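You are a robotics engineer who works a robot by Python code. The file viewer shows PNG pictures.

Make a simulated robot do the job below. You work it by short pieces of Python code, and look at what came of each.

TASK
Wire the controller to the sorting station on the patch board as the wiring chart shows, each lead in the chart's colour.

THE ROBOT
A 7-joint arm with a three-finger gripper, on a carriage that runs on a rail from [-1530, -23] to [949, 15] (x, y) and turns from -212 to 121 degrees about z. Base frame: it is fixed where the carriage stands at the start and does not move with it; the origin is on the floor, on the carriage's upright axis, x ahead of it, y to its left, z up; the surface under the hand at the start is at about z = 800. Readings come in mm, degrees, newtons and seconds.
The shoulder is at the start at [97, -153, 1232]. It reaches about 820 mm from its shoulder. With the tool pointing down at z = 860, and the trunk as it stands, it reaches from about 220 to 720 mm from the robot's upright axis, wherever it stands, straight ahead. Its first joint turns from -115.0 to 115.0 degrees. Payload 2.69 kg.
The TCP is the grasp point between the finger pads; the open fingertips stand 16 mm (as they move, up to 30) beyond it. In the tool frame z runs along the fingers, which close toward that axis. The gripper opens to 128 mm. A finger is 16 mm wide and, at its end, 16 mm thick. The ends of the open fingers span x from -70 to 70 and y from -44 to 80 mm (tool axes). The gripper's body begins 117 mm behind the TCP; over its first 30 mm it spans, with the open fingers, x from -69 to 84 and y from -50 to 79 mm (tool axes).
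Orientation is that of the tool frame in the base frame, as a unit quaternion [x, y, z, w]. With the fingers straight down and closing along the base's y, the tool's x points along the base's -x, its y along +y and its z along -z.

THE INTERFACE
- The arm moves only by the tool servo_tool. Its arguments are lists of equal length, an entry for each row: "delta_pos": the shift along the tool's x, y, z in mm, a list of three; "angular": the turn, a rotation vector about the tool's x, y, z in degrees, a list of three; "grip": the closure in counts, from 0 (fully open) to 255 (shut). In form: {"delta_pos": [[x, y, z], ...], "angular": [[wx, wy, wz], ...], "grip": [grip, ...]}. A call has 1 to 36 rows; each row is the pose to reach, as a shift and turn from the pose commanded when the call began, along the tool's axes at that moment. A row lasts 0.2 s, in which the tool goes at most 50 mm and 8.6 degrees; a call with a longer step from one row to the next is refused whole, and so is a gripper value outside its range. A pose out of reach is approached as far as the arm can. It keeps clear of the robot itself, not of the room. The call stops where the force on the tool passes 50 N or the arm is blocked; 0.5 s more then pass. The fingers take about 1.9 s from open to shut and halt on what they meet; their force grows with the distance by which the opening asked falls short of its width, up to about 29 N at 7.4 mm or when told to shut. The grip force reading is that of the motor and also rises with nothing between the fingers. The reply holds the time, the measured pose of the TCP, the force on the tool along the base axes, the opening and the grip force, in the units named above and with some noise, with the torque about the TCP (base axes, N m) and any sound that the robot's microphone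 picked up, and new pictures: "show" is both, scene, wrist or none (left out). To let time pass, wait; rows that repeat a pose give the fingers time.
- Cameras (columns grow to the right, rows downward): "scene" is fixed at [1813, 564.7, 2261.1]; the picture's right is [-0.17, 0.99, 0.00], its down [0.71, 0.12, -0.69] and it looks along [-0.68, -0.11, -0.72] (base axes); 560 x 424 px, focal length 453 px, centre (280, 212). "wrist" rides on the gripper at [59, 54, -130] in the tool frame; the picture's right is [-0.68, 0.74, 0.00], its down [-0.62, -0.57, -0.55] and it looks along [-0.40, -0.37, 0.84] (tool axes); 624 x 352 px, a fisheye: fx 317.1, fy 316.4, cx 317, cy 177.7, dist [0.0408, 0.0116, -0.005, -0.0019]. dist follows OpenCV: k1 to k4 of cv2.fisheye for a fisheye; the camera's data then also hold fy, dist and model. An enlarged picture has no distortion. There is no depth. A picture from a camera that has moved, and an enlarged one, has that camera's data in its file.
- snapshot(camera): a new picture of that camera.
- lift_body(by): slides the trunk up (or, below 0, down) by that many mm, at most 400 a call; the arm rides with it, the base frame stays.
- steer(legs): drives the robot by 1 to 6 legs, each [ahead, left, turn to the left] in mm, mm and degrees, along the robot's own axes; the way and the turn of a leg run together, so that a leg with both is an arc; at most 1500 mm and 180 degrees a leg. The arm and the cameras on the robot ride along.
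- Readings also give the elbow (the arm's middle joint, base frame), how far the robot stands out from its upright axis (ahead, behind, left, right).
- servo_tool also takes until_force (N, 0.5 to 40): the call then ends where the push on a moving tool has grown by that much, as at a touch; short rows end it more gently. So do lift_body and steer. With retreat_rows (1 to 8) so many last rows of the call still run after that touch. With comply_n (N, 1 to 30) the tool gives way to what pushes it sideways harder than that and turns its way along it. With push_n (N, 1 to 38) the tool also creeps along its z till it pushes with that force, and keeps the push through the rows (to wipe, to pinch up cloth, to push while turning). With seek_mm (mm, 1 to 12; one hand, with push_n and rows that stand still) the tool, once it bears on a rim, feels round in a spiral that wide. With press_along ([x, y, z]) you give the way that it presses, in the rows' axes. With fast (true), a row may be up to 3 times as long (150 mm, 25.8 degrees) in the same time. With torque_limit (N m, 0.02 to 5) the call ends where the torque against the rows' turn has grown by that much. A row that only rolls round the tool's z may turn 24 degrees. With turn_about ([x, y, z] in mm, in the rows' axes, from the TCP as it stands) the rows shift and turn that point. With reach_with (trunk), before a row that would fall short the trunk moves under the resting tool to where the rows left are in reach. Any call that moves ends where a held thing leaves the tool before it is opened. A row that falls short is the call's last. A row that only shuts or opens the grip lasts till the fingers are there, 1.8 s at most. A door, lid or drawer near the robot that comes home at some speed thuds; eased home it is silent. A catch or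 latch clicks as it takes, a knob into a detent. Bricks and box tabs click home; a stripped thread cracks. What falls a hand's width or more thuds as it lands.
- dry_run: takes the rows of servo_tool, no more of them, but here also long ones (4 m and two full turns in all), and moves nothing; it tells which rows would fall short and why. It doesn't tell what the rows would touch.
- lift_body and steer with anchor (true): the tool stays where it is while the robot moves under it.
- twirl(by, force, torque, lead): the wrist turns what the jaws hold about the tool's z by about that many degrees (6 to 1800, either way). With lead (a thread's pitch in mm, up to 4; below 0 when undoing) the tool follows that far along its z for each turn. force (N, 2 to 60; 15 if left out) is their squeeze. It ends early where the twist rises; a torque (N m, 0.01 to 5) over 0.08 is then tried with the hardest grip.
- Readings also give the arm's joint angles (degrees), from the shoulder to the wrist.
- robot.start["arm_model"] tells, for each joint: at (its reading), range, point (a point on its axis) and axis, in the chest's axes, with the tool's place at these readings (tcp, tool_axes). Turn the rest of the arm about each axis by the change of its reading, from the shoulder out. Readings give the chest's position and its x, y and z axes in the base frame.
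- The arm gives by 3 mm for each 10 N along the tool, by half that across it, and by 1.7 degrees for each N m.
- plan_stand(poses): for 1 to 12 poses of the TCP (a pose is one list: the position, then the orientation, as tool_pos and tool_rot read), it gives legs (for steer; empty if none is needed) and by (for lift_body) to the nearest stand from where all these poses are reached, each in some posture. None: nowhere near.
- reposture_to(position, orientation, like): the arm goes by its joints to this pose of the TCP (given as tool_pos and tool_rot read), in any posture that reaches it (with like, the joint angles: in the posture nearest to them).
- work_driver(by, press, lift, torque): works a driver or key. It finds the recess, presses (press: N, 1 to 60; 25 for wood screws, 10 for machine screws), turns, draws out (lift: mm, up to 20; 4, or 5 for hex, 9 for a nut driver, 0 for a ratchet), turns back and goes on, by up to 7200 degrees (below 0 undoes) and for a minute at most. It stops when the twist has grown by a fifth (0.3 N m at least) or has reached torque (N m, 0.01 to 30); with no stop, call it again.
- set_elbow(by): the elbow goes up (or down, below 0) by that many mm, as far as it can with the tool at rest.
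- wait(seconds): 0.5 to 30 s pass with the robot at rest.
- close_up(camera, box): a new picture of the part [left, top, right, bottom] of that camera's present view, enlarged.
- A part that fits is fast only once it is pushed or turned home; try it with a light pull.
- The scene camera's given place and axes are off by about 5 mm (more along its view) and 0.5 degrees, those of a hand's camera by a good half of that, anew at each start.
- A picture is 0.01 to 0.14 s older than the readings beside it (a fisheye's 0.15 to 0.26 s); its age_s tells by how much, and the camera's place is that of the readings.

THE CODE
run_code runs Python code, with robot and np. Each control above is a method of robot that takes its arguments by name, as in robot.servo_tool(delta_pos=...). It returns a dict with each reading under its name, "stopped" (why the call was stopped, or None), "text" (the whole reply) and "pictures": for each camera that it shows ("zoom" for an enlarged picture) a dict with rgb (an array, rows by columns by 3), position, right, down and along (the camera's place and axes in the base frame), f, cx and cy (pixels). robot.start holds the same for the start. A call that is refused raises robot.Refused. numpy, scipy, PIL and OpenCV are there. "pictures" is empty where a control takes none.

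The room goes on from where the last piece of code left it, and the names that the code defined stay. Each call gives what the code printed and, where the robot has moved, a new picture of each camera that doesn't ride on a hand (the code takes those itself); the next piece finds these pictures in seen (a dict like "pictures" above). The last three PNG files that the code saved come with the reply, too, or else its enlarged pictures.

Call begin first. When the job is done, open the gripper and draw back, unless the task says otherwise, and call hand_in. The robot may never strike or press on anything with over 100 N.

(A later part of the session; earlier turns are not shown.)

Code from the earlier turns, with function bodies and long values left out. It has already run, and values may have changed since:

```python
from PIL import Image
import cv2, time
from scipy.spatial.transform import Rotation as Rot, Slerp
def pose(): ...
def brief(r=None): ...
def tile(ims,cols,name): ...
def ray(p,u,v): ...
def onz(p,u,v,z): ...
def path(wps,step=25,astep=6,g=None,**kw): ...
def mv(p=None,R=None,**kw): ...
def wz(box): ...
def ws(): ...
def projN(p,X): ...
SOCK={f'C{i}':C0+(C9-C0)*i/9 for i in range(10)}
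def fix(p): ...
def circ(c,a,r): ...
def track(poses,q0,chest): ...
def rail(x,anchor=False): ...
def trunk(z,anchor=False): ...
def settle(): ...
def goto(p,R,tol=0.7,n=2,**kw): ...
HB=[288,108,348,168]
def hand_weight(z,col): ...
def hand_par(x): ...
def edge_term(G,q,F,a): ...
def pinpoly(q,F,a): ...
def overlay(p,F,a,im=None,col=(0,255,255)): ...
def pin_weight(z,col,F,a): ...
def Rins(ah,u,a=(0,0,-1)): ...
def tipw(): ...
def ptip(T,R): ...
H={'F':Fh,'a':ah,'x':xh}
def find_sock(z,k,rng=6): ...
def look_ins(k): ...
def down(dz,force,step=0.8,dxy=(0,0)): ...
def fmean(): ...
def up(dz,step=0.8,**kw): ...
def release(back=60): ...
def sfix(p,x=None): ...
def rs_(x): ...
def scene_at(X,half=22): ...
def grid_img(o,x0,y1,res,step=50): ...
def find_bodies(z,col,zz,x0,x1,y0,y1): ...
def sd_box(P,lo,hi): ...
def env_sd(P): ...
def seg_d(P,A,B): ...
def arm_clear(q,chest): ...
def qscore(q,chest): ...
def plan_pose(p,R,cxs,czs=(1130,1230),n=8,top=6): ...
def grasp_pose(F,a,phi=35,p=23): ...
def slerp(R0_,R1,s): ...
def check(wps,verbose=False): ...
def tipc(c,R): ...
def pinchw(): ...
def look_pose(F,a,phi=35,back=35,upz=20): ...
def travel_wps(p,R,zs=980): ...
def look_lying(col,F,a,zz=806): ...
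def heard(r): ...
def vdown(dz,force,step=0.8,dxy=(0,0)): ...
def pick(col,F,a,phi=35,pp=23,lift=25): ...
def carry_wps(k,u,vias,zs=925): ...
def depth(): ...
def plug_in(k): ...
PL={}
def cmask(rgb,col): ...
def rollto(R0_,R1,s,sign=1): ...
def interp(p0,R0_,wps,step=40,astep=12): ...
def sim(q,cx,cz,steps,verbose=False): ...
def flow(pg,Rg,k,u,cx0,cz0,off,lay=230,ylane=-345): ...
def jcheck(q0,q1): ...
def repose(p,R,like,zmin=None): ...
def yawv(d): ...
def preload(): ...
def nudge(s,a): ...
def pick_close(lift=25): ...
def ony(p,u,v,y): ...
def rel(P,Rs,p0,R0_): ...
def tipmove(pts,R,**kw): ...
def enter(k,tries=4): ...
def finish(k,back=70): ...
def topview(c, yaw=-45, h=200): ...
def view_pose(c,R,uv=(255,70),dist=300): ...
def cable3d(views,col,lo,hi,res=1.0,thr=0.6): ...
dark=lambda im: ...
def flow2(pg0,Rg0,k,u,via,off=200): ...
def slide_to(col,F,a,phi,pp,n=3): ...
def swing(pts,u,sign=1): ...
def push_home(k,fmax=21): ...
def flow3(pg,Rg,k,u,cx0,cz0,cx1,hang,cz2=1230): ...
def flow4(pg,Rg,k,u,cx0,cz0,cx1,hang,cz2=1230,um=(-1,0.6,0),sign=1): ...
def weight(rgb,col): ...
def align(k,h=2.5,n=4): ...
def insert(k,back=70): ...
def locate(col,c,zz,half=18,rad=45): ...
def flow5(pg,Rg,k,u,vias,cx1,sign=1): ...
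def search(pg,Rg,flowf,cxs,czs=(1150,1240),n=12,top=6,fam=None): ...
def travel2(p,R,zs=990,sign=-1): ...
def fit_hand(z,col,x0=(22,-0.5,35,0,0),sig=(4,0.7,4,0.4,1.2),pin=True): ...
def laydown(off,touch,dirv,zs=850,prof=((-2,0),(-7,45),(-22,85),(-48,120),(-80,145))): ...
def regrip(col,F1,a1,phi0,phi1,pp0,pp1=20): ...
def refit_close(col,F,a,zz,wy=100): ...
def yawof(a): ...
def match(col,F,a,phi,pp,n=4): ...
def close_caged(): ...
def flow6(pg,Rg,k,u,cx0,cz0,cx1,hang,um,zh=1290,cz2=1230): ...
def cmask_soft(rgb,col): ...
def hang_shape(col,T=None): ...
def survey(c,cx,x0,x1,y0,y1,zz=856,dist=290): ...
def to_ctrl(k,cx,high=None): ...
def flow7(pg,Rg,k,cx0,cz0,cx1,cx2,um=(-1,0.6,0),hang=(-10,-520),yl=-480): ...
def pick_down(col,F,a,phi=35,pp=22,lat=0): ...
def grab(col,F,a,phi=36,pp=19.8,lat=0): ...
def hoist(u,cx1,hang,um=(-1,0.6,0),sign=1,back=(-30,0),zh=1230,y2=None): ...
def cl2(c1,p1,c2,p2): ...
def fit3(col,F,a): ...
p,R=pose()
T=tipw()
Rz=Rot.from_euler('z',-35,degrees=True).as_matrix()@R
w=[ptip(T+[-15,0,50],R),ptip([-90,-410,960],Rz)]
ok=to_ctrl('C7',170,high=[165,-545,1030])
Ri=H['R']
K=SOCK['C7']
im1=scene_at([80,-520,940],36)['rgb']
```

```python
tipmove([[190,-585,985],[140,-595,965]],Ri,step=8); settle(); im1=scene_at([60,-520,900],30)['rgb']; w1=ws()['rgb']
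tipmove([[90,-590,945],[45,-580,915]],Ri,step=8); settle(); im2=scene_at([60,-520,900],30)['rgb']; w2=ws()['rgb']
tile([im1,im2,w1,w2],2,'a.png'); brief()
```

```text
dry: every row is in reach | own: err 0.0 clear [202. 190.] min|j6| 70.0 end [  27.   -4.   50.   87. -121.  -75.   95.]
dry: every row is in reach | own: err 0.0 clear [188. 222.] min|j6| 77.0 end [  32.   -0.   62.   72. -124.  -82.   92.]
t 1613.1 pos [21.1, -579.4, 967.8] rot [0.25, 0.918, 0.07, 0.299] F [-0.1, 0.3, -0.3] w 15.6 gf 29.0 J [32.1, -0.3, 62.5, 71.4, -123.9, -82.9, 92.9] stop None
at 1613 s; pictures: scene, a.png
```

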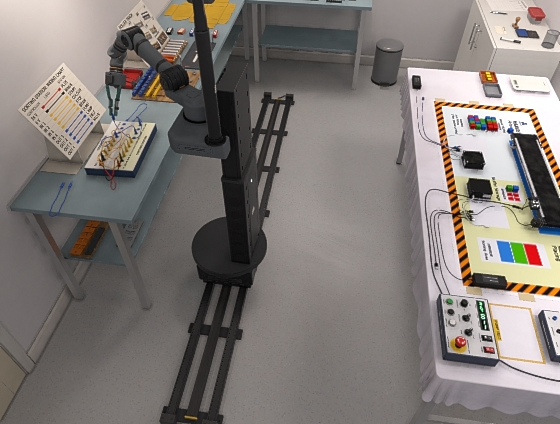

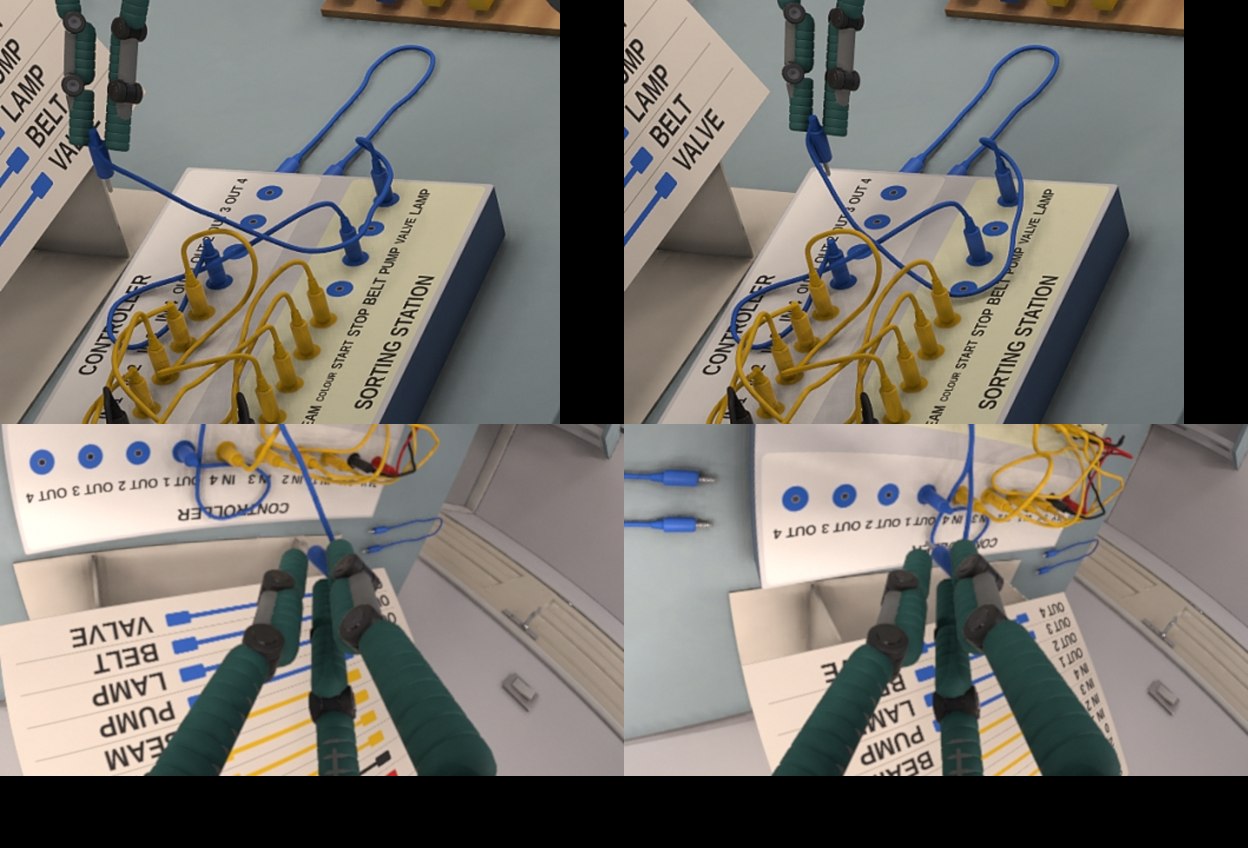

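```python
K=SOCK['C7']; r=tipmove([K+[-4,0,35],K+[0,0,9]],Ri,step=8); settle()
ok=insert('C7'); print(ok)
Image.fromarray(ws()['rgb']).save('b.png')
```

```text
dry: every row is in reach | own: err 0.0 clear [162. 231.] min|j6| 76.0 end [  32.   -0.   70.   71. -125.  -76.   86.]
C7 tip-sock [-2.35 -0.28 10.51] q 0.59 sock dev [ 2.7 -0.6  0. ] cam-read [0.1 0.4 1. ] axis [ 0.   -0.01 -1.  ]
C7 tip-sock [-1.05 -0.33  3.23] q 0.5 sock dev [ 2.3 -1.3  0. ] cam-read [ 0.6 -0.1  0.5] axis [ 0.   -0.01 -1.  ]
C7 tip-sock [0.38 0.5  1.47] q 0.46 sock dev [ 0.8 -0.7  0. ] cam-read [ 0.2  0.5 -1. ] axis [ 0.   -0.01 -1.  ]
enter depth -0.6 F [-1.2, 2.2, 1.1] stop []
C7 tip-sock [ 0.55 -0.27 -1.02] q 0.45 sock dev [0.7 0.2 0. ] cam-read [ 0.1 -0.8 -0.4] axis [ 0. -0. -1.]
enter depth -4.1 F [-0.9, 2.2, 2.2] free []
 push depth -5.5 F [0.2 2.1 6.3] []
 push depth -9.5 F [ 0.3  1.3 11.8] []
 push depth -12.8 F [-0.1  1.6  9.7] ['heard: snap']
 seat depth -12.9 F [ 0.2  0.8 16.9] []
 eased -12.9 [-0.   1.2  4.9]
C7 tip-sock [  0.03   0.33 -13.29] q 0.32 sock dev [1.8 0.5 0. ] cam-read [ 0.8 -0.4 -0.5] axis [ 0.01 -0.   -1.  ]
open F [-0.9, 0.6, 0.1] 20.3
t 1637.4 pos [-19.3, -567.4, 957.3] rot [0.247, 0.918, 0.068, 0.304] F [0.0, 1.0, 0.1] w 25.0 gf 0.1 J [34.6, 1.2, 67.2, 63.7, -123.9, -88.3, 93.5] stop None
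True
at 1637 s; pictures: scene, a.png, b.png
```

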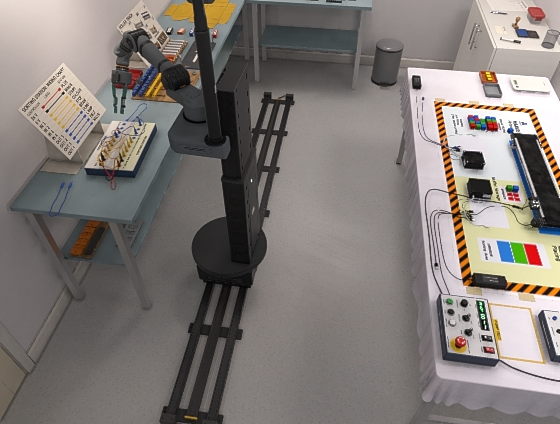

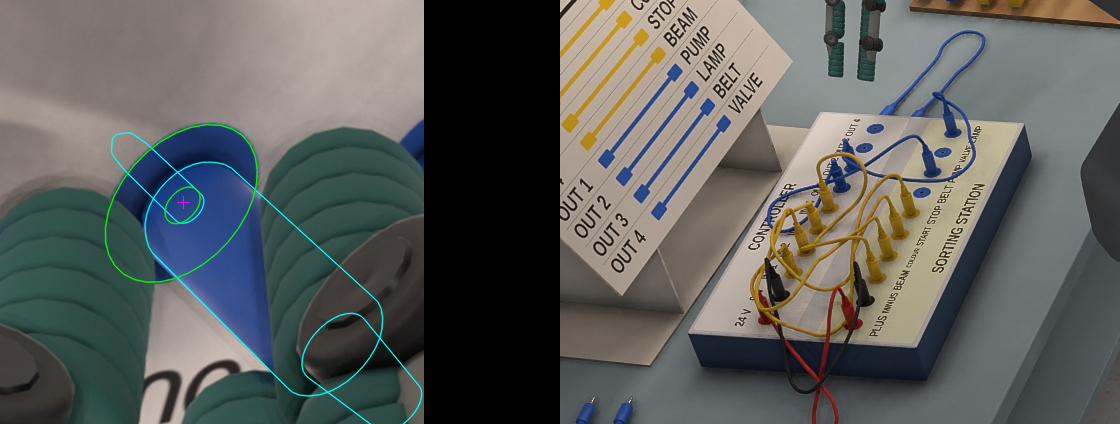

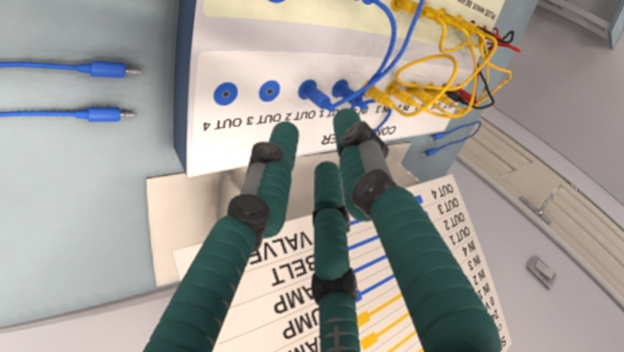

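```python
p,R=pose(); mv(p+[0,0,50],R); 
views=[]
for tp in ([-30,-450,1010],[70,-440,1020]):
    w=[(np.array(tp,float),R)]
    if check(w): path(w,step=15)
    settle(); views.append(fix(wz([130,0,480,200])))
zs_=scene_at([40,-490,890],20)
tile([views[0]['rgb'],views[1]['rgb']],2,'a.png'); Image.fromarray(zs_['rgb']).save('b.png')
```

```text
dry: every row is in reach | own: err 0.1 clear [255. 194.] min|j6| 78.0 end [  40.    6.   46.   98. -131.  -78.   77.]
dry: every row is in reach | own: err 0.0 clear [292. 117.] min|j6| 63.0 end [  33.    5.   35.  121. -127.  -63.   68.]
at 1643 s; pictures: scene, a.png, b.png
```

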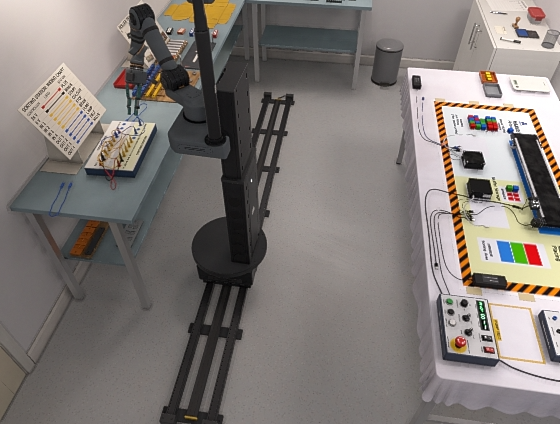

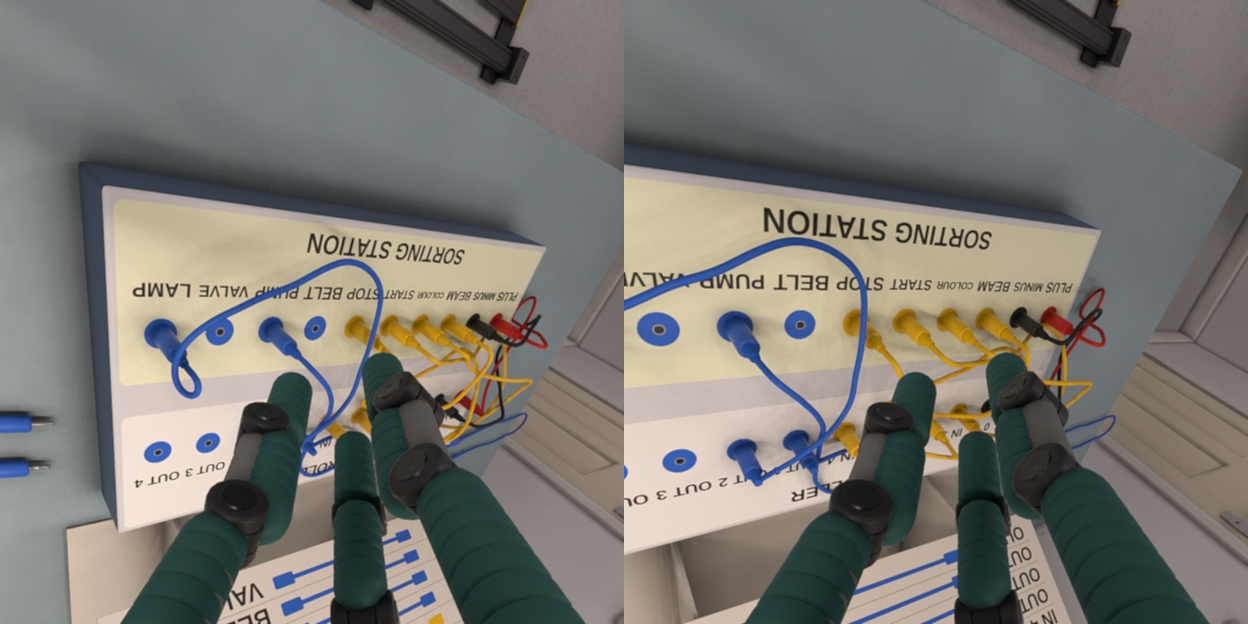

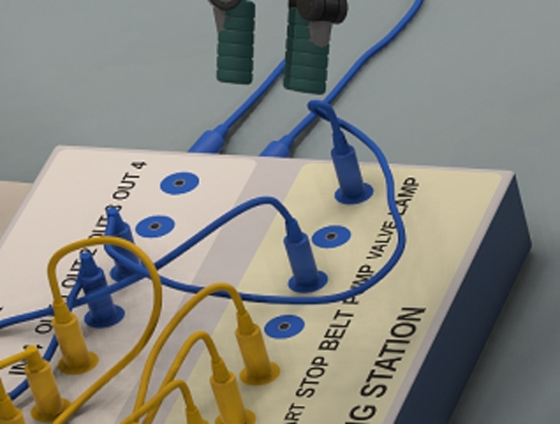

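```python
P=cable3d([views[0],zs_],lambda im:cmask_soft(im,'blue'),np.array([-70,-600,855]),np.array([150,-400,1000]),res=1.5,thr=0.3)
def along_pts(v1,pts1,v2,pts2):
    pts2=np.array(pts2,float); L=np.r_[0,np.cumsum(np.linalg.norm(np.diff(pts2,axis=0),axis=1))]; s=np.arange(0,L[-1],1.5); D=np.c_[np.interp(s,L,pts2[:,0]),np.interp(s,L,pts2[:,1])]
    for wp in pts1:
        b=min((cl2(v1,wp,v2,q_) for q_ in D),key=lambda t:t[1]); print(wp,b[0].round(0),round(b[1],1))
sc=[(335,135),(328,108),(316,102),(312,108),(330,118),(365,140),(390,180),(403,230),(395,262),(370,287),(330,299),(280,300),(220,294),(170,284),(135,268),(118,240),(112,212)]
along_pts(views[0],[(182,388),(195,392),(198,375),(178,360),(195,332),(230,312),(265,296),(310,275),(345,262),(372,275),(380,305),(372,340),(360,375),(340,415),(320,435)],zs_,sc)
```

```text
(182, 388) [ -35. -497.  896.] 0.1
(195, 392) [ -30. -497.  901.] 0.2
(198, 375) [  13. -538.  814.] 0.1
(178, 360) [   0. -531.  804.] 0.2
(195, 332) [ -27. -471.  883.] 0.0
(230, 312) [ -10. -457.  885.] 0.0
(265, 296) [   7. -446.  889.] 0.1
(310, 275) [  49. -438.  866.] 0.1
(345, 262) [  60. -424.  882.] 1.5
(372, 275) [  83. -427.  884.] 0.0
(380, 305) [  47. -428.  934.] 0.1
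(372, 340) [ 102. -471.  885.] 0.1
(360, 375) [  34. -459.  951.] 0.0
(340, 415) [  96. -533.  887.] 0.1
(320, 435) [  82. -550.  887.] 0.2
at 1643 s; pictures: none, as the robot has not moved
```

```python
def dt(v):
    m=cmask_soft(v['rgb'],'blue').astype(np.uint8); return cv2.distanceTransform(1-m,cv2.DIST_L2,3)-cv2.distanceTransform(m,cv2.DIST_L2,3)
D0,Ds=dt(views[0]),dt(zs_)
for wp in [(0,303),(40,287),(90,268),(135,250),(170,241),(205,250),(230,272),(241,310),(239,360),(228,405),(200,440),(165,465)]:
    o,d=ray(views[1],*wp); zz=np.arange(856,985,1.0); X=o+d*((zz-o[2])/d[2])[:,None]
    def samp(D,v):
        uv=projN(v,X)-0.5; return D[np.clip(np.round(uv[:,1]).astype(int),0,D.shape[0]-1),np.clip(np.round(uv[:,0]).astype(int),0,D.shape[1]-1)]
    c=np.maximum(samp(D0,views[0]),-2)+np.maximum(samp(Ds,zs_),-2); i=np.argsort(c)[:3]; print(wp,[(X[j].round(0).tolist(),round(float(c[j]),1)) for j in i])
```

```text
(0, 303) [([-13.0, -457.0, 887.0], -4.0), ([-13.0, -457.0, 888.0], -4.0), ([-13.0, -458.0, 886.0], -3.9)]
(40, 287) [([2.0, -449.0, 887.0], -4.0), ([2.0, -449.0, 888.0], -4.0), ([2.0, -449.0, 889.0], -4.0)]
(90, 268) [([21.0, -439.0, 888.0], -3.4), ([22.0, -440.0, 885.0], -3.0), ([21.0, -439.0, 887.0], -3.0)]
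(135, 250) [([40.0, -429.0, 887.0], -4.0), ([40.0, -429.0, 888.0], -4.0), ([39.0, -428.0, 889.0], -4.0)]
(170, 241) [([56.0, -423.0, 885.0], -3.9), ([56.0, -424.0, 884.0], -3.9), ([57.0, -424.0, 882.0], -3.4)]
(205, 250) [([73.0, -425.0, 886.0], -1.0), ([74.0, -425.0, 885.0], -0.6), ([74.0, -426.0, 884.0], -0.1)]
(230, 272) [([89.0, -435.0, 884.0], 0.3), ([90.0, -435.0, 883.0], 1.4), ([89.0, -435.0, 885.0], 1.4)]
(241, 310) [([99.0, -455.0, 885.0], -3.4), ([100.0, -456.0, 884.0], -3.4), ([99.0, -455.0, 886.0], -2.9)]
(239, 360) [([103.0, -485.0, 888.0], 1.8), ([103.0, -486.0, 887.0], 1.9), ([104.0, -486.0, 886.0], 3.3)]
(228, 405) [([102.0, -518.0, 887.0], -2.9), ([101.0, -518.0, 888.0], -2.9), ([102.0, -519.0, 886.0], -0.4)]
(200, 440) [([91.0, -552.0, 878.0], -4.0), ([92.0, -553.0, 876.0], -4.0), ([91.0, -552.0, 877.0], -4.0)]
(165, 465) [([64.0, -559.0, 890.0], -0.1), ([64.0, -559.0, 889.0], -0.1), ([63.0, -558.0, 891.0], 0.0)]
at 1643 s; pictures: none, as the robot has not moved
```

```python
Fb,ab=PL['-blue'][1][:2]
pg,Rg=grasp_pose(Fb,ab,35,20)
res=search(pg,Rg,lambda cx0,cz0: flow5(pg,Rg,'C8',[-1,0,0],[-80,-576,940],60),[-260,-180,-100],czs=(1180,1240),fam=-1,top=8)
Fc,ac=PL['-blue'][2][:2]
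pg,Rg=grasp_pose(Fc,ac,35,20)
res=search(pg,Rg,lambda cx0,cz0: flow5(pg,Rg,'S6',[0,1,0],[cx0-300+100,-520,990],380),[-260,-180,-100],czs=(1180,1240),fam=-1,top=8)
```

```text
24 -100 1240 [  -7.   48.   98.   49. -109.  -92.  -95.] [   1.   34.   68.   82. -125.  -66.   76.]
24 -180 1240 [ 68. -62.  96.  56. -89. -70. -97.] [  40.  -20.   66.   87. -117.  -58.   77.]
24 -100 1180 [ 78. -63.  90.  50. -96. -81. -83.] [  52.  -35.   59.   86. -118.  -63.   89.]
24 -180 1180 [ 71. -65.  84.  68. -88. -69. -97.] [  41.  -21.   57.   91. -119.  -62.   84.]
24 -260 1180 [  64.  -68.   81.   76.  -79.  -63. -104.] [  36.  -14.   56.   93. -119.  -62.   82.]
24 -180 1180 [ -33.   71.   86.   61. -107.  -90.  -94.] [  -7.   45.   61.   81. -126.  -76.   84.]
24 -180 1240 [  57.  -48.   92.   68.  -86.  -68. -107.] [  35.  -12.   66.   89. -118.  -58.   75.]
24 -260 1180 [  62.  -66.   81.   77.  -78.  -63. -106.] [  36.  -13.   56.   93. -119.  -63.   82.]
2 -100 1180 [ -13.   54.   95.   37. -103. -105.  -78.] [  1.  74.  46. 124. -75. -39.  55.]
1 -100 1180 [ 73. -58. 100.  26. -96. -90. -67.] [ 98. -68.  45. 128. -22. -34.  43.]
-4 -260 1240 [ 62. -65. 100.  43. -87. -66. -87.] [ 94. -64.  58. 126. -13. -45.  37.]
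-4 -100 1240 [ 60. -43. 109.  21. -97. -89. -72.] [ 93. -62.  58. 126. -13. -46.  37.]
-4 -180 1180 [ -11.   43.   83.   70. -103.  -82. -100.] [ -1.  76.  47. 123. -77. -39.  57.]
-5 -180 1180 [ -10.   41.   83.   71. -103.  -81. -101.] [ -1.  76.  47. 123. -77. -39.  57.]
-7 -260 1180 [ -54.   84.  103.   18.  -97. -106.  -64.] [-21.  97.  51. 107. -93. -41.  76.]
-10 -260 1180 [ -11.   32.   79.   84.  -94.  -71. -111.] [ -3.  78.  47. 121. -79. -39.  58.]
at 1643 s; pictures: none, as the robot has not moved
```

```python
rail(-170); trunk(1215); brief()
lp,Rg=look_pose(Fb,ab,35)
w=travel2(lp,Rg,zs=980,sign=-1)
ok=check(w)
if ok:
    path(w,step=15,astep=6,g=210)
    F_,a_,q,im=look_lying('blue',Fb,ab,806); brief(); tile([im,ws()['rgb']],2,'a.png')
```

```text
t 1646.7 pos [-304.7, -448.2, 1004.6] rot [0.252, 0.916, 0.068, 0.306] F [-1.0, 0.4, -0.1] w 25.0 gf 0.1 J [33.2, 4.6, 35.4, 120.0, -127.0, -63.7, 69.2] stop None
dry: every row is in reach | own: err 0.0 clear [ 58. 120.] min|j6| 58.0 end [  24.   -1.   80.   87.  -97.  -71. -116.]
lying [-108.86 -575.8    -4.77] q 0.76 moved [-1.   0.2  0. ]
t 1657.0 pos [-172.6, -568.0, 848.8] rot [0.842, -0.279, 0.453, -0.096] F [-0.8, -0.4, 0.8] w 21.8 gf 0.1 J [25.4, -2.9, 80.2, 86.7, -96.5, -70.8, -115.7] stop None
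at 1657 s; pictures: scene, a.png
```

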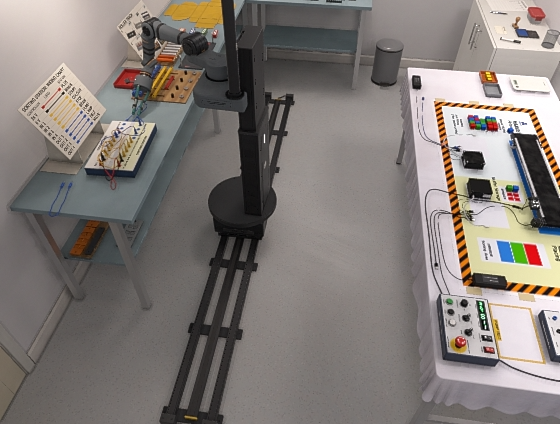

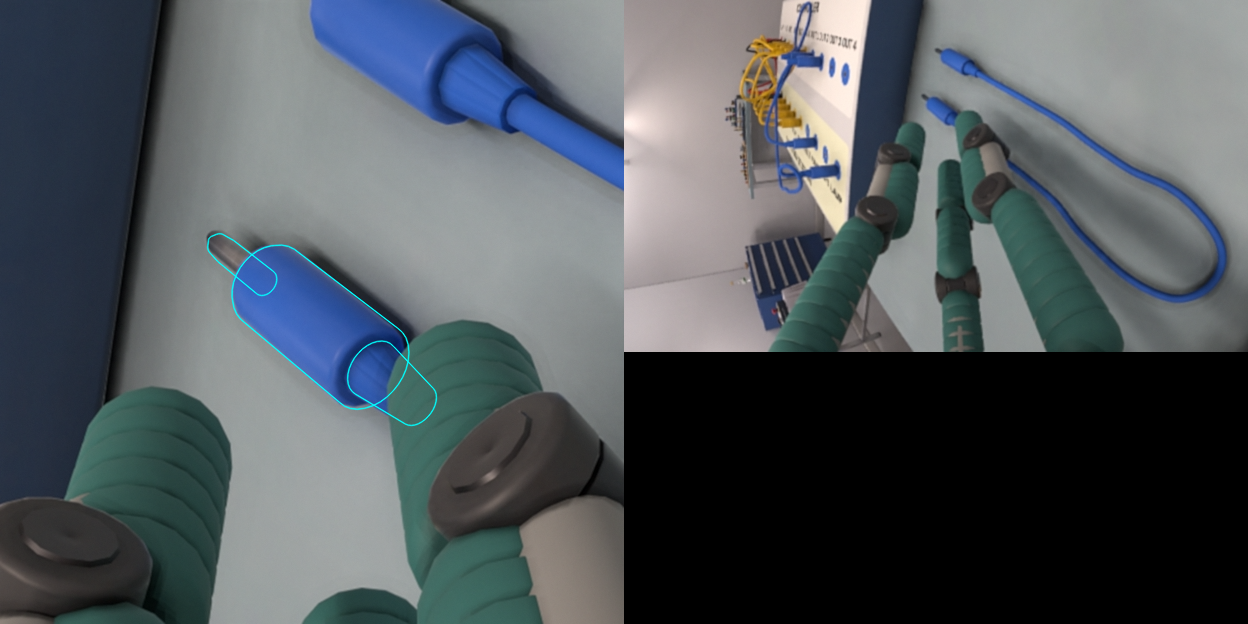

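```python
ok=grab('blue',F_,a_,35,19.8); print(ok); brief()
```

```text
close refit q 0.94 d [ 0.1 -2.1 -6.6]
close refit q 0.95 d [-0.1 -0.2 -5.9]
touch1 1.9 True
touch2 -0.1 True w 18.0
preload [0.3, -0.3, 6.3] z -0.2 q 0.94 along 0.3 lat 0.0 dz -0.8
closed w 15.5 28.5 [0.2, 1.5, 2.0]
lifted w 15.5
hand [21.34 -1.41 37.2   0.25  1.25] 0.86
True
t 1669.9 pos [-133.4, -575.3, 854.0] rot [0.846, -0.266, 0.452, -0.098] F [-0.1, -0.5, -0.7] w 15.5 gf 28.7 J [22.4, -4.7, 78.7, 89.6, -92.9, -68.9, -118.0] stop None
at 1670 s; pictures: scene, a.png
```

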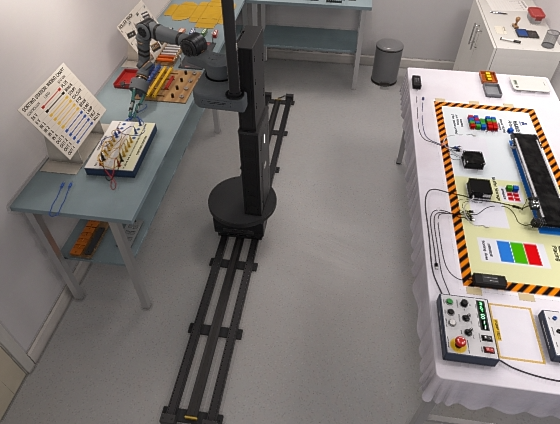

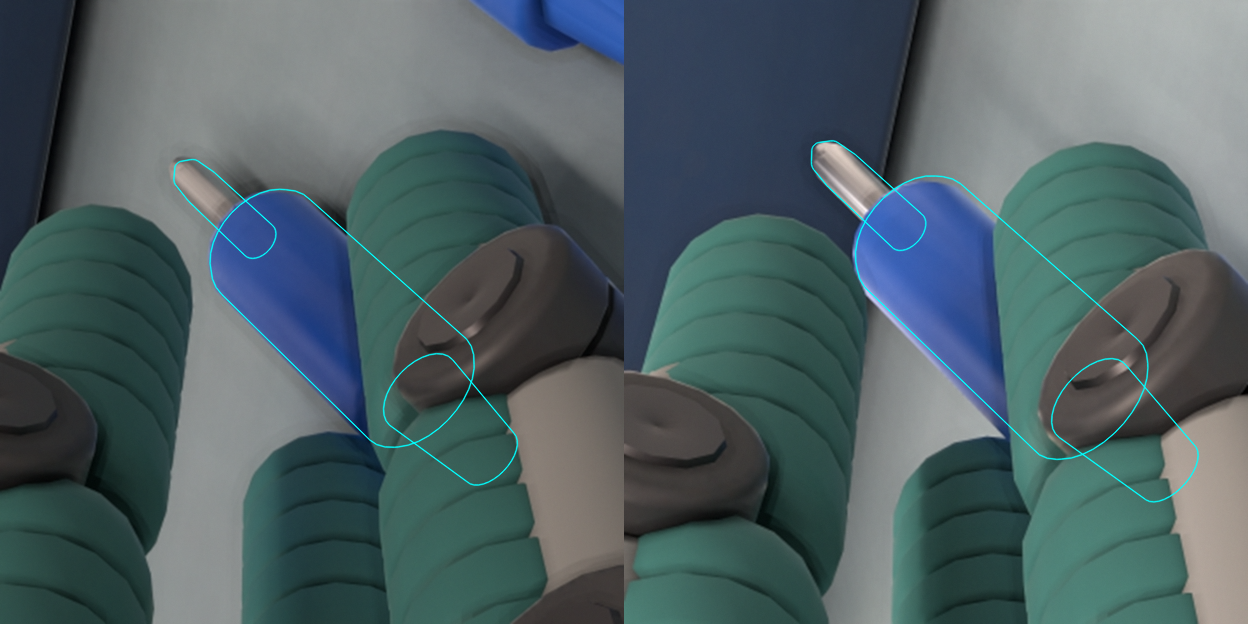

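```python
T=tipw()
w=swing([[T[0]-12,T[1],880],[-120,-565,905],[-150,-560,915]],[-1,0,0])
if check(w):
    path(w,step=12,astep=5); settle()
    z=wz(HB);Fh,ah,xh,q,im=fit_hand(z,'blue',x0=(21,-0.5,35,0,0)); print(xh,q); H.update(F=Fh,a=ah,x=xh); H['R']=Rins(H['a'],[-1,0,0])
    brief(); tile([im,scene_at([-130,-590,840],28)['rgb']],2,'a.png'); Image.fromarray(ws()['rgb']).save('b.png')
```

```text
dry: every row is in reach | own: err 0.1 clear [ 87. 168.] min|j6| 50.0 end [  20.   -3.   46.  109. -114.  -57.   76.]
(body-only fit)
[21.15 -1.13 35.87  0.05  0.71] 0.8112552
t 1680.2 pos [-174.9, -558.7, 968.2] rot [0.251, 0.914, 0.073, 0.31] F [-0.3, 0.1, -0.6] w 16.0 gf 29.0 J [19.9, -3.6, 46.2, 108.9, -114.6, -57.6, 76.0] stop None
at 1680 s; pictures: scene, a.png, b.png
```

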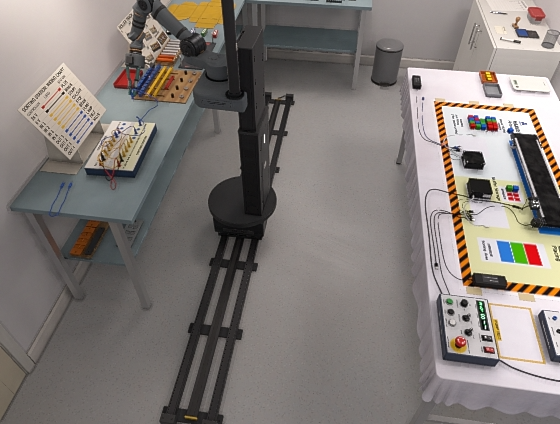

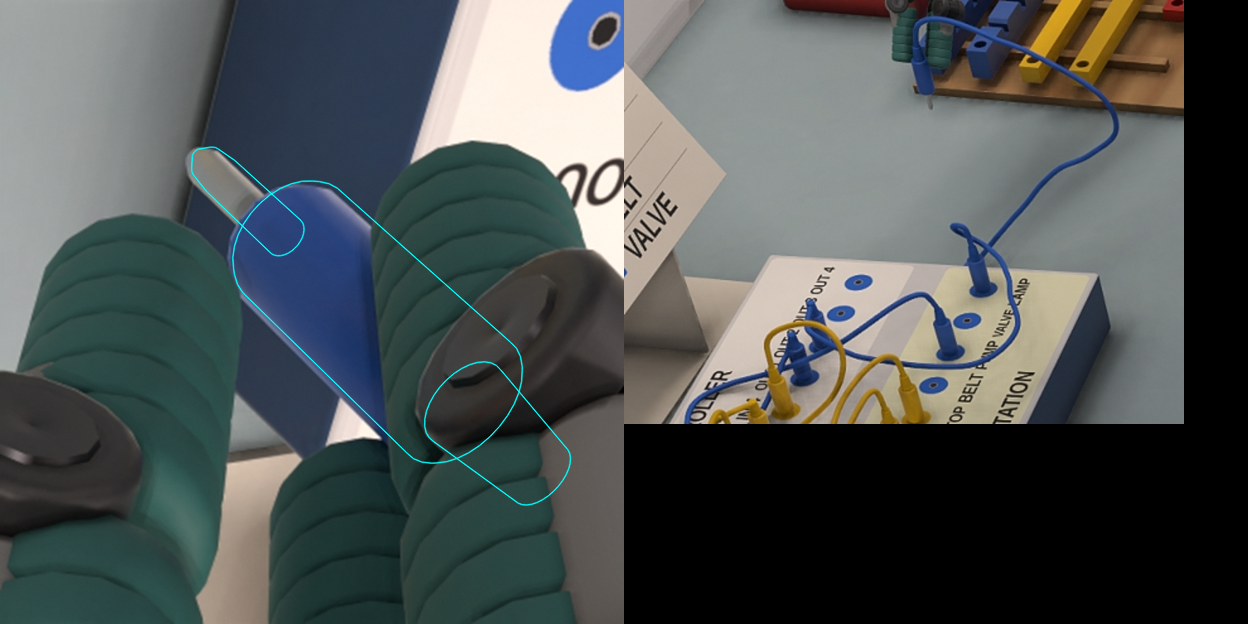

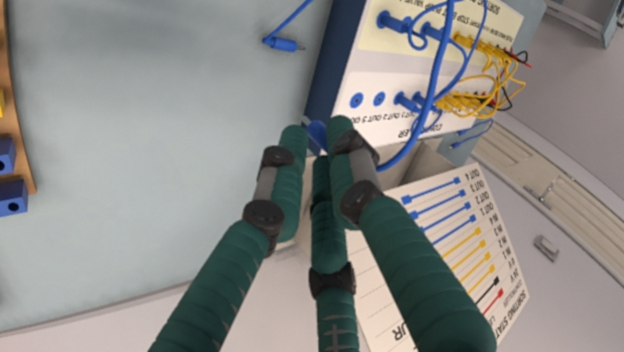

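```python
Ri=H['R']
tipmove([[-150,-580,915]],Ri,step=8); rail(-70); settle(); print(tipw())
z=wz(HB);Fh,ah,xh,q,im=fit_hand(z,'blue',x0=(21,-0.5,35,0,0)); print(xh,q)
tile([im,scene_at([-110,-520,860],28)['rgb']],2,'a.png'); Image.fromarray(ws()['rgb']).save('b.png')
```

```text
dry: every row is in reach | own: err 0.0 clear [230. 191.] min|j6| 60.0 end [  19.   -4.   48.  103. -117.  -60.   82.]
[ -51.14 -578.19  913.7 ]
[21.15 -1.43 37.18 -0.    0.58] 0.7518311
at 1684 s; pictures: scene, a.png, b.png
```

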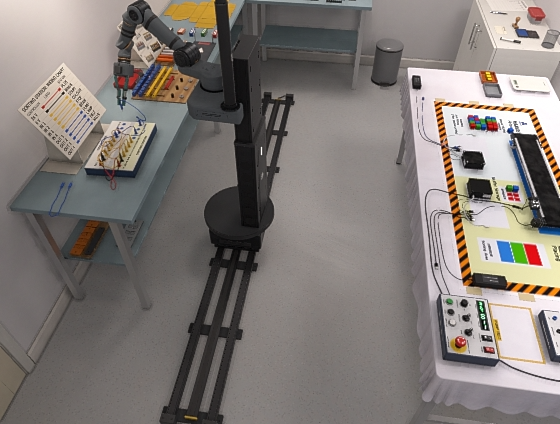

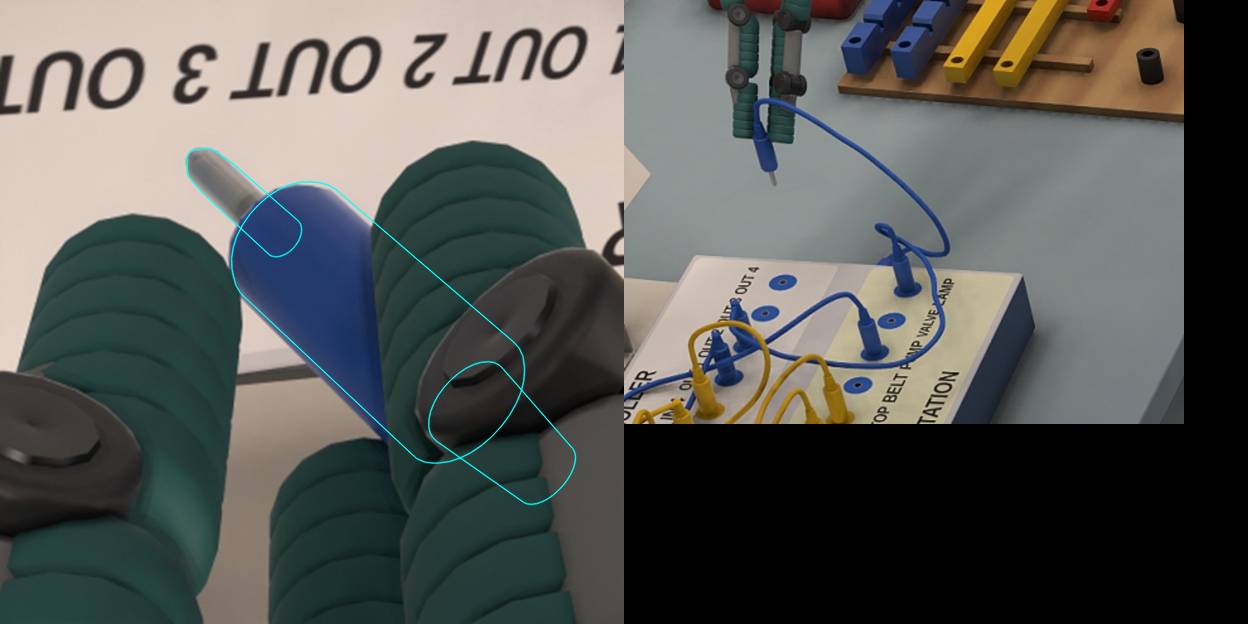

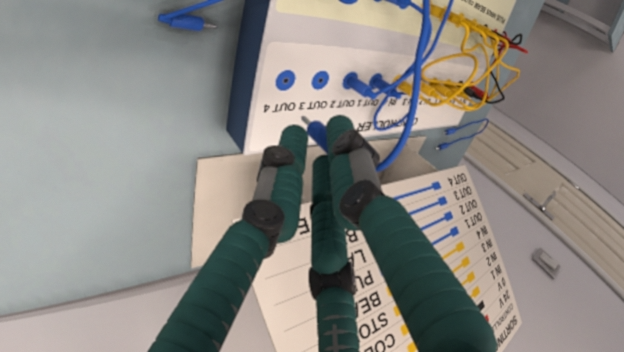

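```python
v=fix(ws()); zs_=scene_at([-110,-520,860],28)
sc=[(135,125),(137,103),(150,100),(175,112),(215,138),(255,168),(290,200),(312,228),(323,247),(315,255),(295,248),(275,240)]
along_pts(v,[(383,167),(402,145),(417,110),(425,70),(428,30),(427,2)],zs_,sc)
z=fix(wz([140,0,260,70])); f=find_bodies(z,'blue',806,-160,-70,-560,-460)
print([onz(v,*p_,806).round(0) for p_ in [(161,18),(190,9),(218,0)]])
tile([z['rgb'],scene_at([-60,-490,880],14)['rgb']],2,'a.png')
```

```text
(383, 167) [ -47. -569.  984.] 1.8
(402, 145) [ -44. -554.  987.] 0.3
(417, 110) [ -39. -536.  983.] 0.4
(425, 70) [ -35. -517.  974.] 0.0
(428, 30) [ -30. -498.  963.] 0.1
(427, 2) [ -28. -484.  953.] 0.1
blue centre,yaw [-106.   -548.39  355.33] q 0.92 0.72
[array([-127., -547.,  806.]), array([-105., -538.,  806.]), array([ -84., -528.,  806.])]
at 1684 s; pictures: a.png
```

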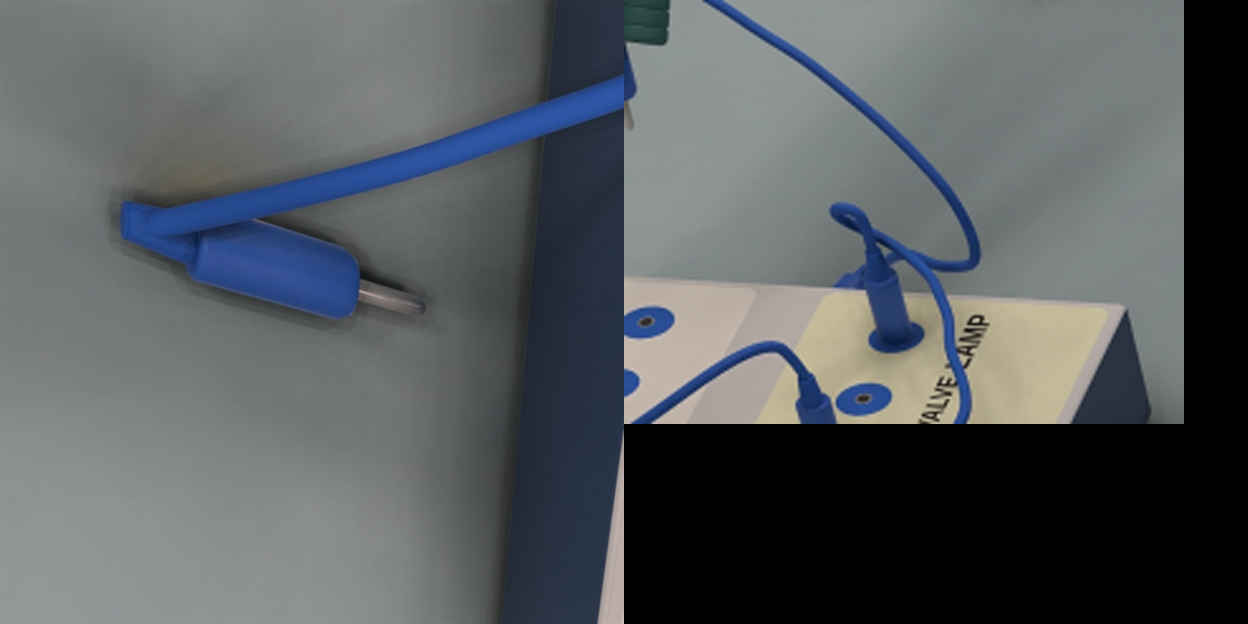

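```python
Rr=Rins(H['a'],[-0.85,-0.53,0])
w=[ptip([-130,-585,915],Ri),ptip([-170,-600,890],Rr),ptip([-170,-610,835],Rr)]
if check(w): path(w,step=8,astep=4)
settle(); brief(); tile([scene_at([-130,-520,830],28)['rgb'],ws()['rgb']],2,'a.png')
```

```text
dry: would fall short: row 4, 5 (row 4: the arm is stretched; short by 3.0 mm and 2.0 degrees; no clear posture reaches the last pose from here; it does with the tool turned by [-13.0, 1.0, -8.0] degrees about the base axes; with reach_with the robot looks for a place from which the rows are in reach) | own: err 14.8 clear [156. 203.] min|j6| 64.0 end [  26.   -7.   93.   16. -116. -121.  108.]
t 1684.5 pos [-75.5, -577.4, 967.4] rot [0.246, 0.919, 0.069, 0.3] F [-0.2, 0.0, -0.1] w 16.0 gf 28.9 J [18.9, -4.0, 47.7, 103.2, -117.1, -59.0, 81.4] stop None
at 1684 s; pictures: scene, a.png
```

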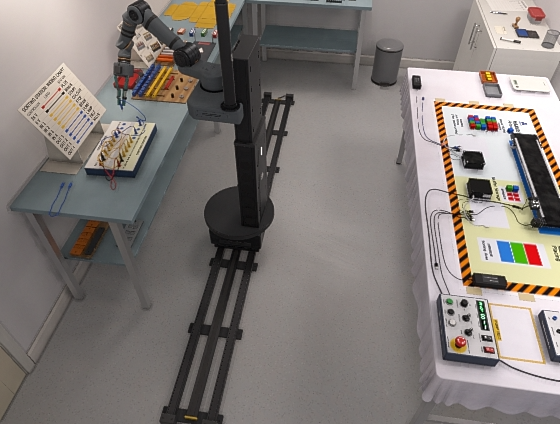

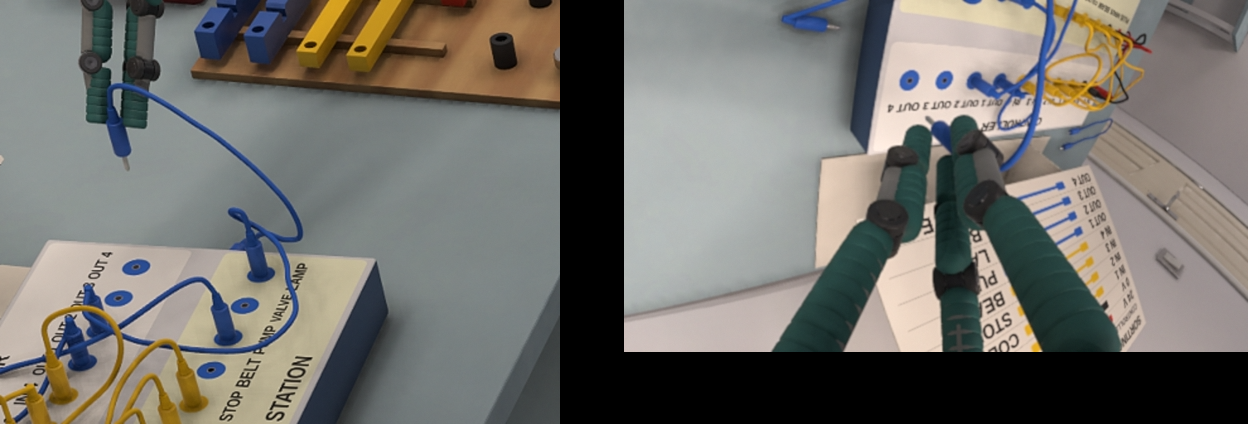

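```python
Rr=Rins(H['a'],[-0.94,-0.34,0])
w=[ptip([-130,-585,925],Ri),ptip([-165,-590,915],Rr)]
if check(w): path(w,step=8,astep=4)
trunk(1145); settle(); brief(); print(tipw()); tile([scene_at([-130,-520,830],28)['rgb'],ws()['rgb']],2,'a.png')
```

```text
dry: every row is in reach | own: err 0.1 clear [220. 197.] min|j6| 63.0 end [  24.   -2.   66.   57. -123. -100.   98.]
t 1690.2 pos [-188.9, -598.9, 902.0] rot [0.086, 0.948, 0.122, 0.282] F [0.3, -0.3, 0.3] w 16.0 gf 29.1 J [24.0, -1.6, 66.8, 56.6, -123.3, -100.4, 97.9] stop None
[-165.88 -591.11  848.16]
at 1690 s; pictures: scene, a.png
```

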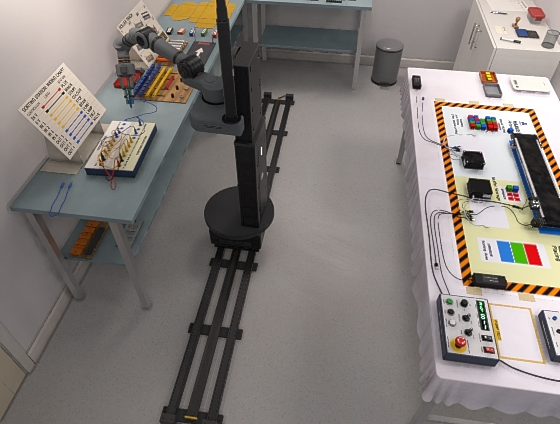

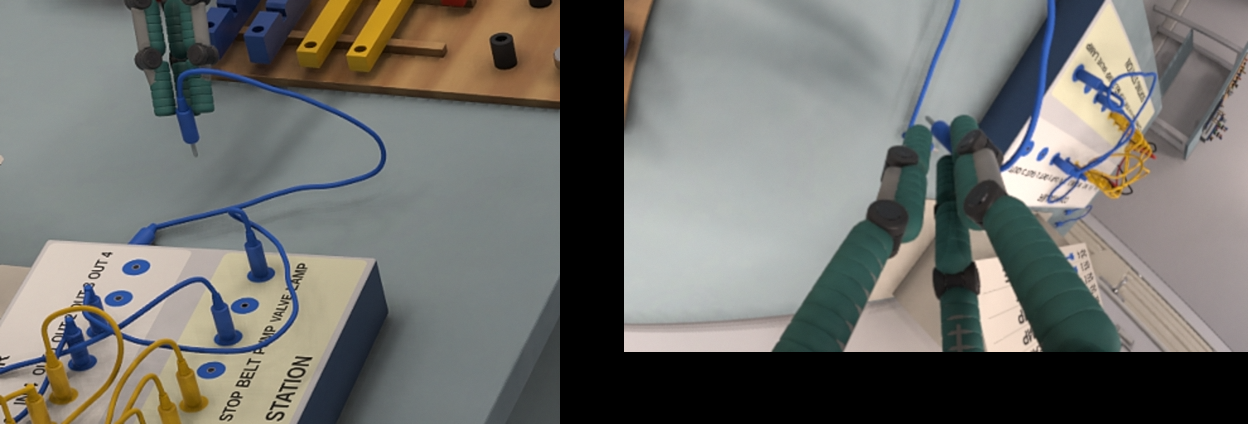

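```python
w=[ptip([-150,-590,835],Rr),ptip([-85,-588,835],Rr),ptip([-78,-586,862],Rr),ptip([-40,-583,862],Rr)]
if check(w): path(w,step=6,astep=4)
settle(); brief(); print(tipw()); tile([scene_at([-110,-520,830],26)['rgb'],ws()['rgb']],2,'a.png')
```

```text
dry: every row is in reach | own: err 0.0 clear [136. 224.] min|j6| 81.0 end [  18.   -7.   55.   81. -124.  -81.   92.]
t 1696.8 pos [-61.3, -591.7, 916.1] rot [0.088, 0.947, 0.126, 0.281] F [-0.3, -0.2, -0.4] w 16.0 gf 29.3 J [17.3, -7.2, 55.0, 80.0, -124.0, -81.6, 93.4] stop None
[ -38.33 -583.46  862.31]
at 1697 s; pictures: scene, a.png
```

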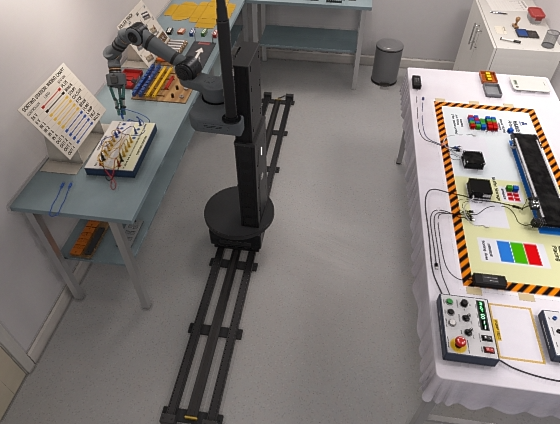

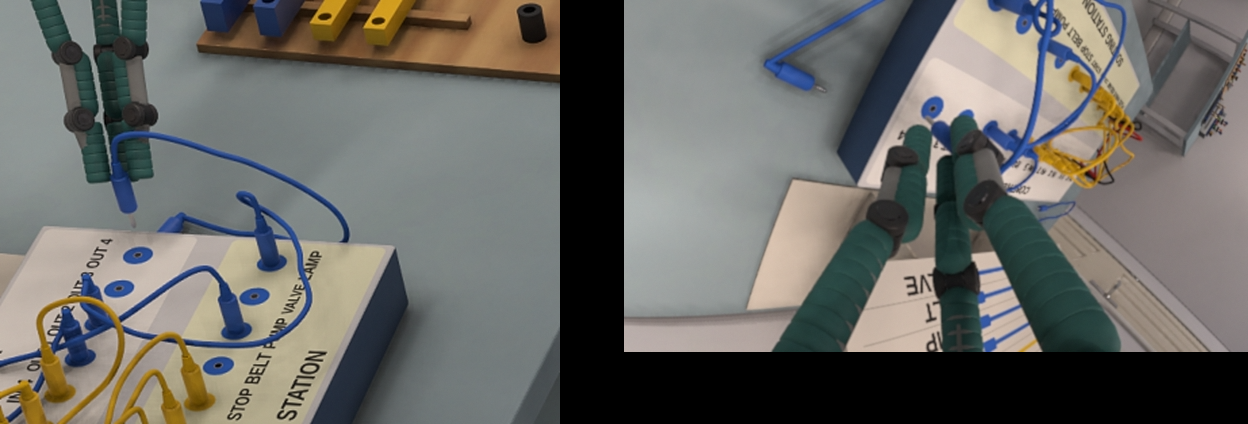

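```python
H.update(F=Fh,a=ah,x=xh); print(xh); Rr=Rins(H['a'],[-0.94,-0.34,0]); H['R']=Rr; K=SOCK['C8']
r=tipmove([K+[-15,0,11],K+[0,0,9]],Rr,step=6); settle()
Image.fromarray(scene_at([-60,-520,850],24)['rgb']).save('c.png')
ok=insert('C8'); print(ok)
Image.fromarray(ws()['rgb']).save('b.png')
```

```text
[21.15 -1.43 37.18 -0.    0.58]
dry: every row is in reach | own: err 0.0 clear [117. 220.] min|j6| 76.0 end [  15.   -9.   54.   86. -122.  -76.   91.]
C8 tip-sock [-2.99  0.39 10.75] q 0.59 sock dev [ 2.3 -0.7  0. ] cam-read [-0.1  0.4  0.7] axis [ 0. -0. -1.]
C8 tip-sock [-1.83 -0.78  2.04] q 0.48 sock dev [1.6 0.2 0. ] cam-read [-0.2 -0.1  0.5] axis [ 0.  0. -1.]
C8 tip-sock [0.88 0.45 2.23] q 0.48 sock dev [2.1 0.8 0. ] cam-read [ 0.6  0.6 -0.9] axis [ 0.01  0.   -1.  ]
C8 tip-sock [-0.27  0.18  2.14] q 0.47 sock dev [1.3 0.5 0. ] cam-read [-0.1 -0.  -0.3] axis [ 0.01  0.   -1.  ]
enter depth -6.3 F [0.3, 0.5, 2.9] free []
 push depth -8.3 F [ 0.4 -0.6  8. ] []
 push depth -11.2 F [ 0.  -0.4 10.1] []
 push depth -14.0 F [ 0.3 -0.3 12.6] ['heard: snap']
 seat depth -14.1 F [ 0.5  0.6 15.2] []
 eased -14.1 [ 0.3 -0.3  5.2]
C8 tip-sock [  0.86   0.53 -13.79] q 0.31 sock dev [1.4 1.  0. ] cam-read [-0.4  0.9  0.3] axis [ 0.01 -0.   -1.  ]
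open F [0.1, 1.4, -0.3] 20.4
t 1719.7 pos [-54.5, -597.5, 954.0] rot [0.082, 0.943, 0.129, 0.295] F [-0.8, 0.0, 0.5] w 24.5 gf 0.0 J [16.4, -6.3, 52.0, 77.1, -120.8, -89.3, 98.6] stop None
True
at 1720 s; pictures: scene, c.png, a.png, b.png
```

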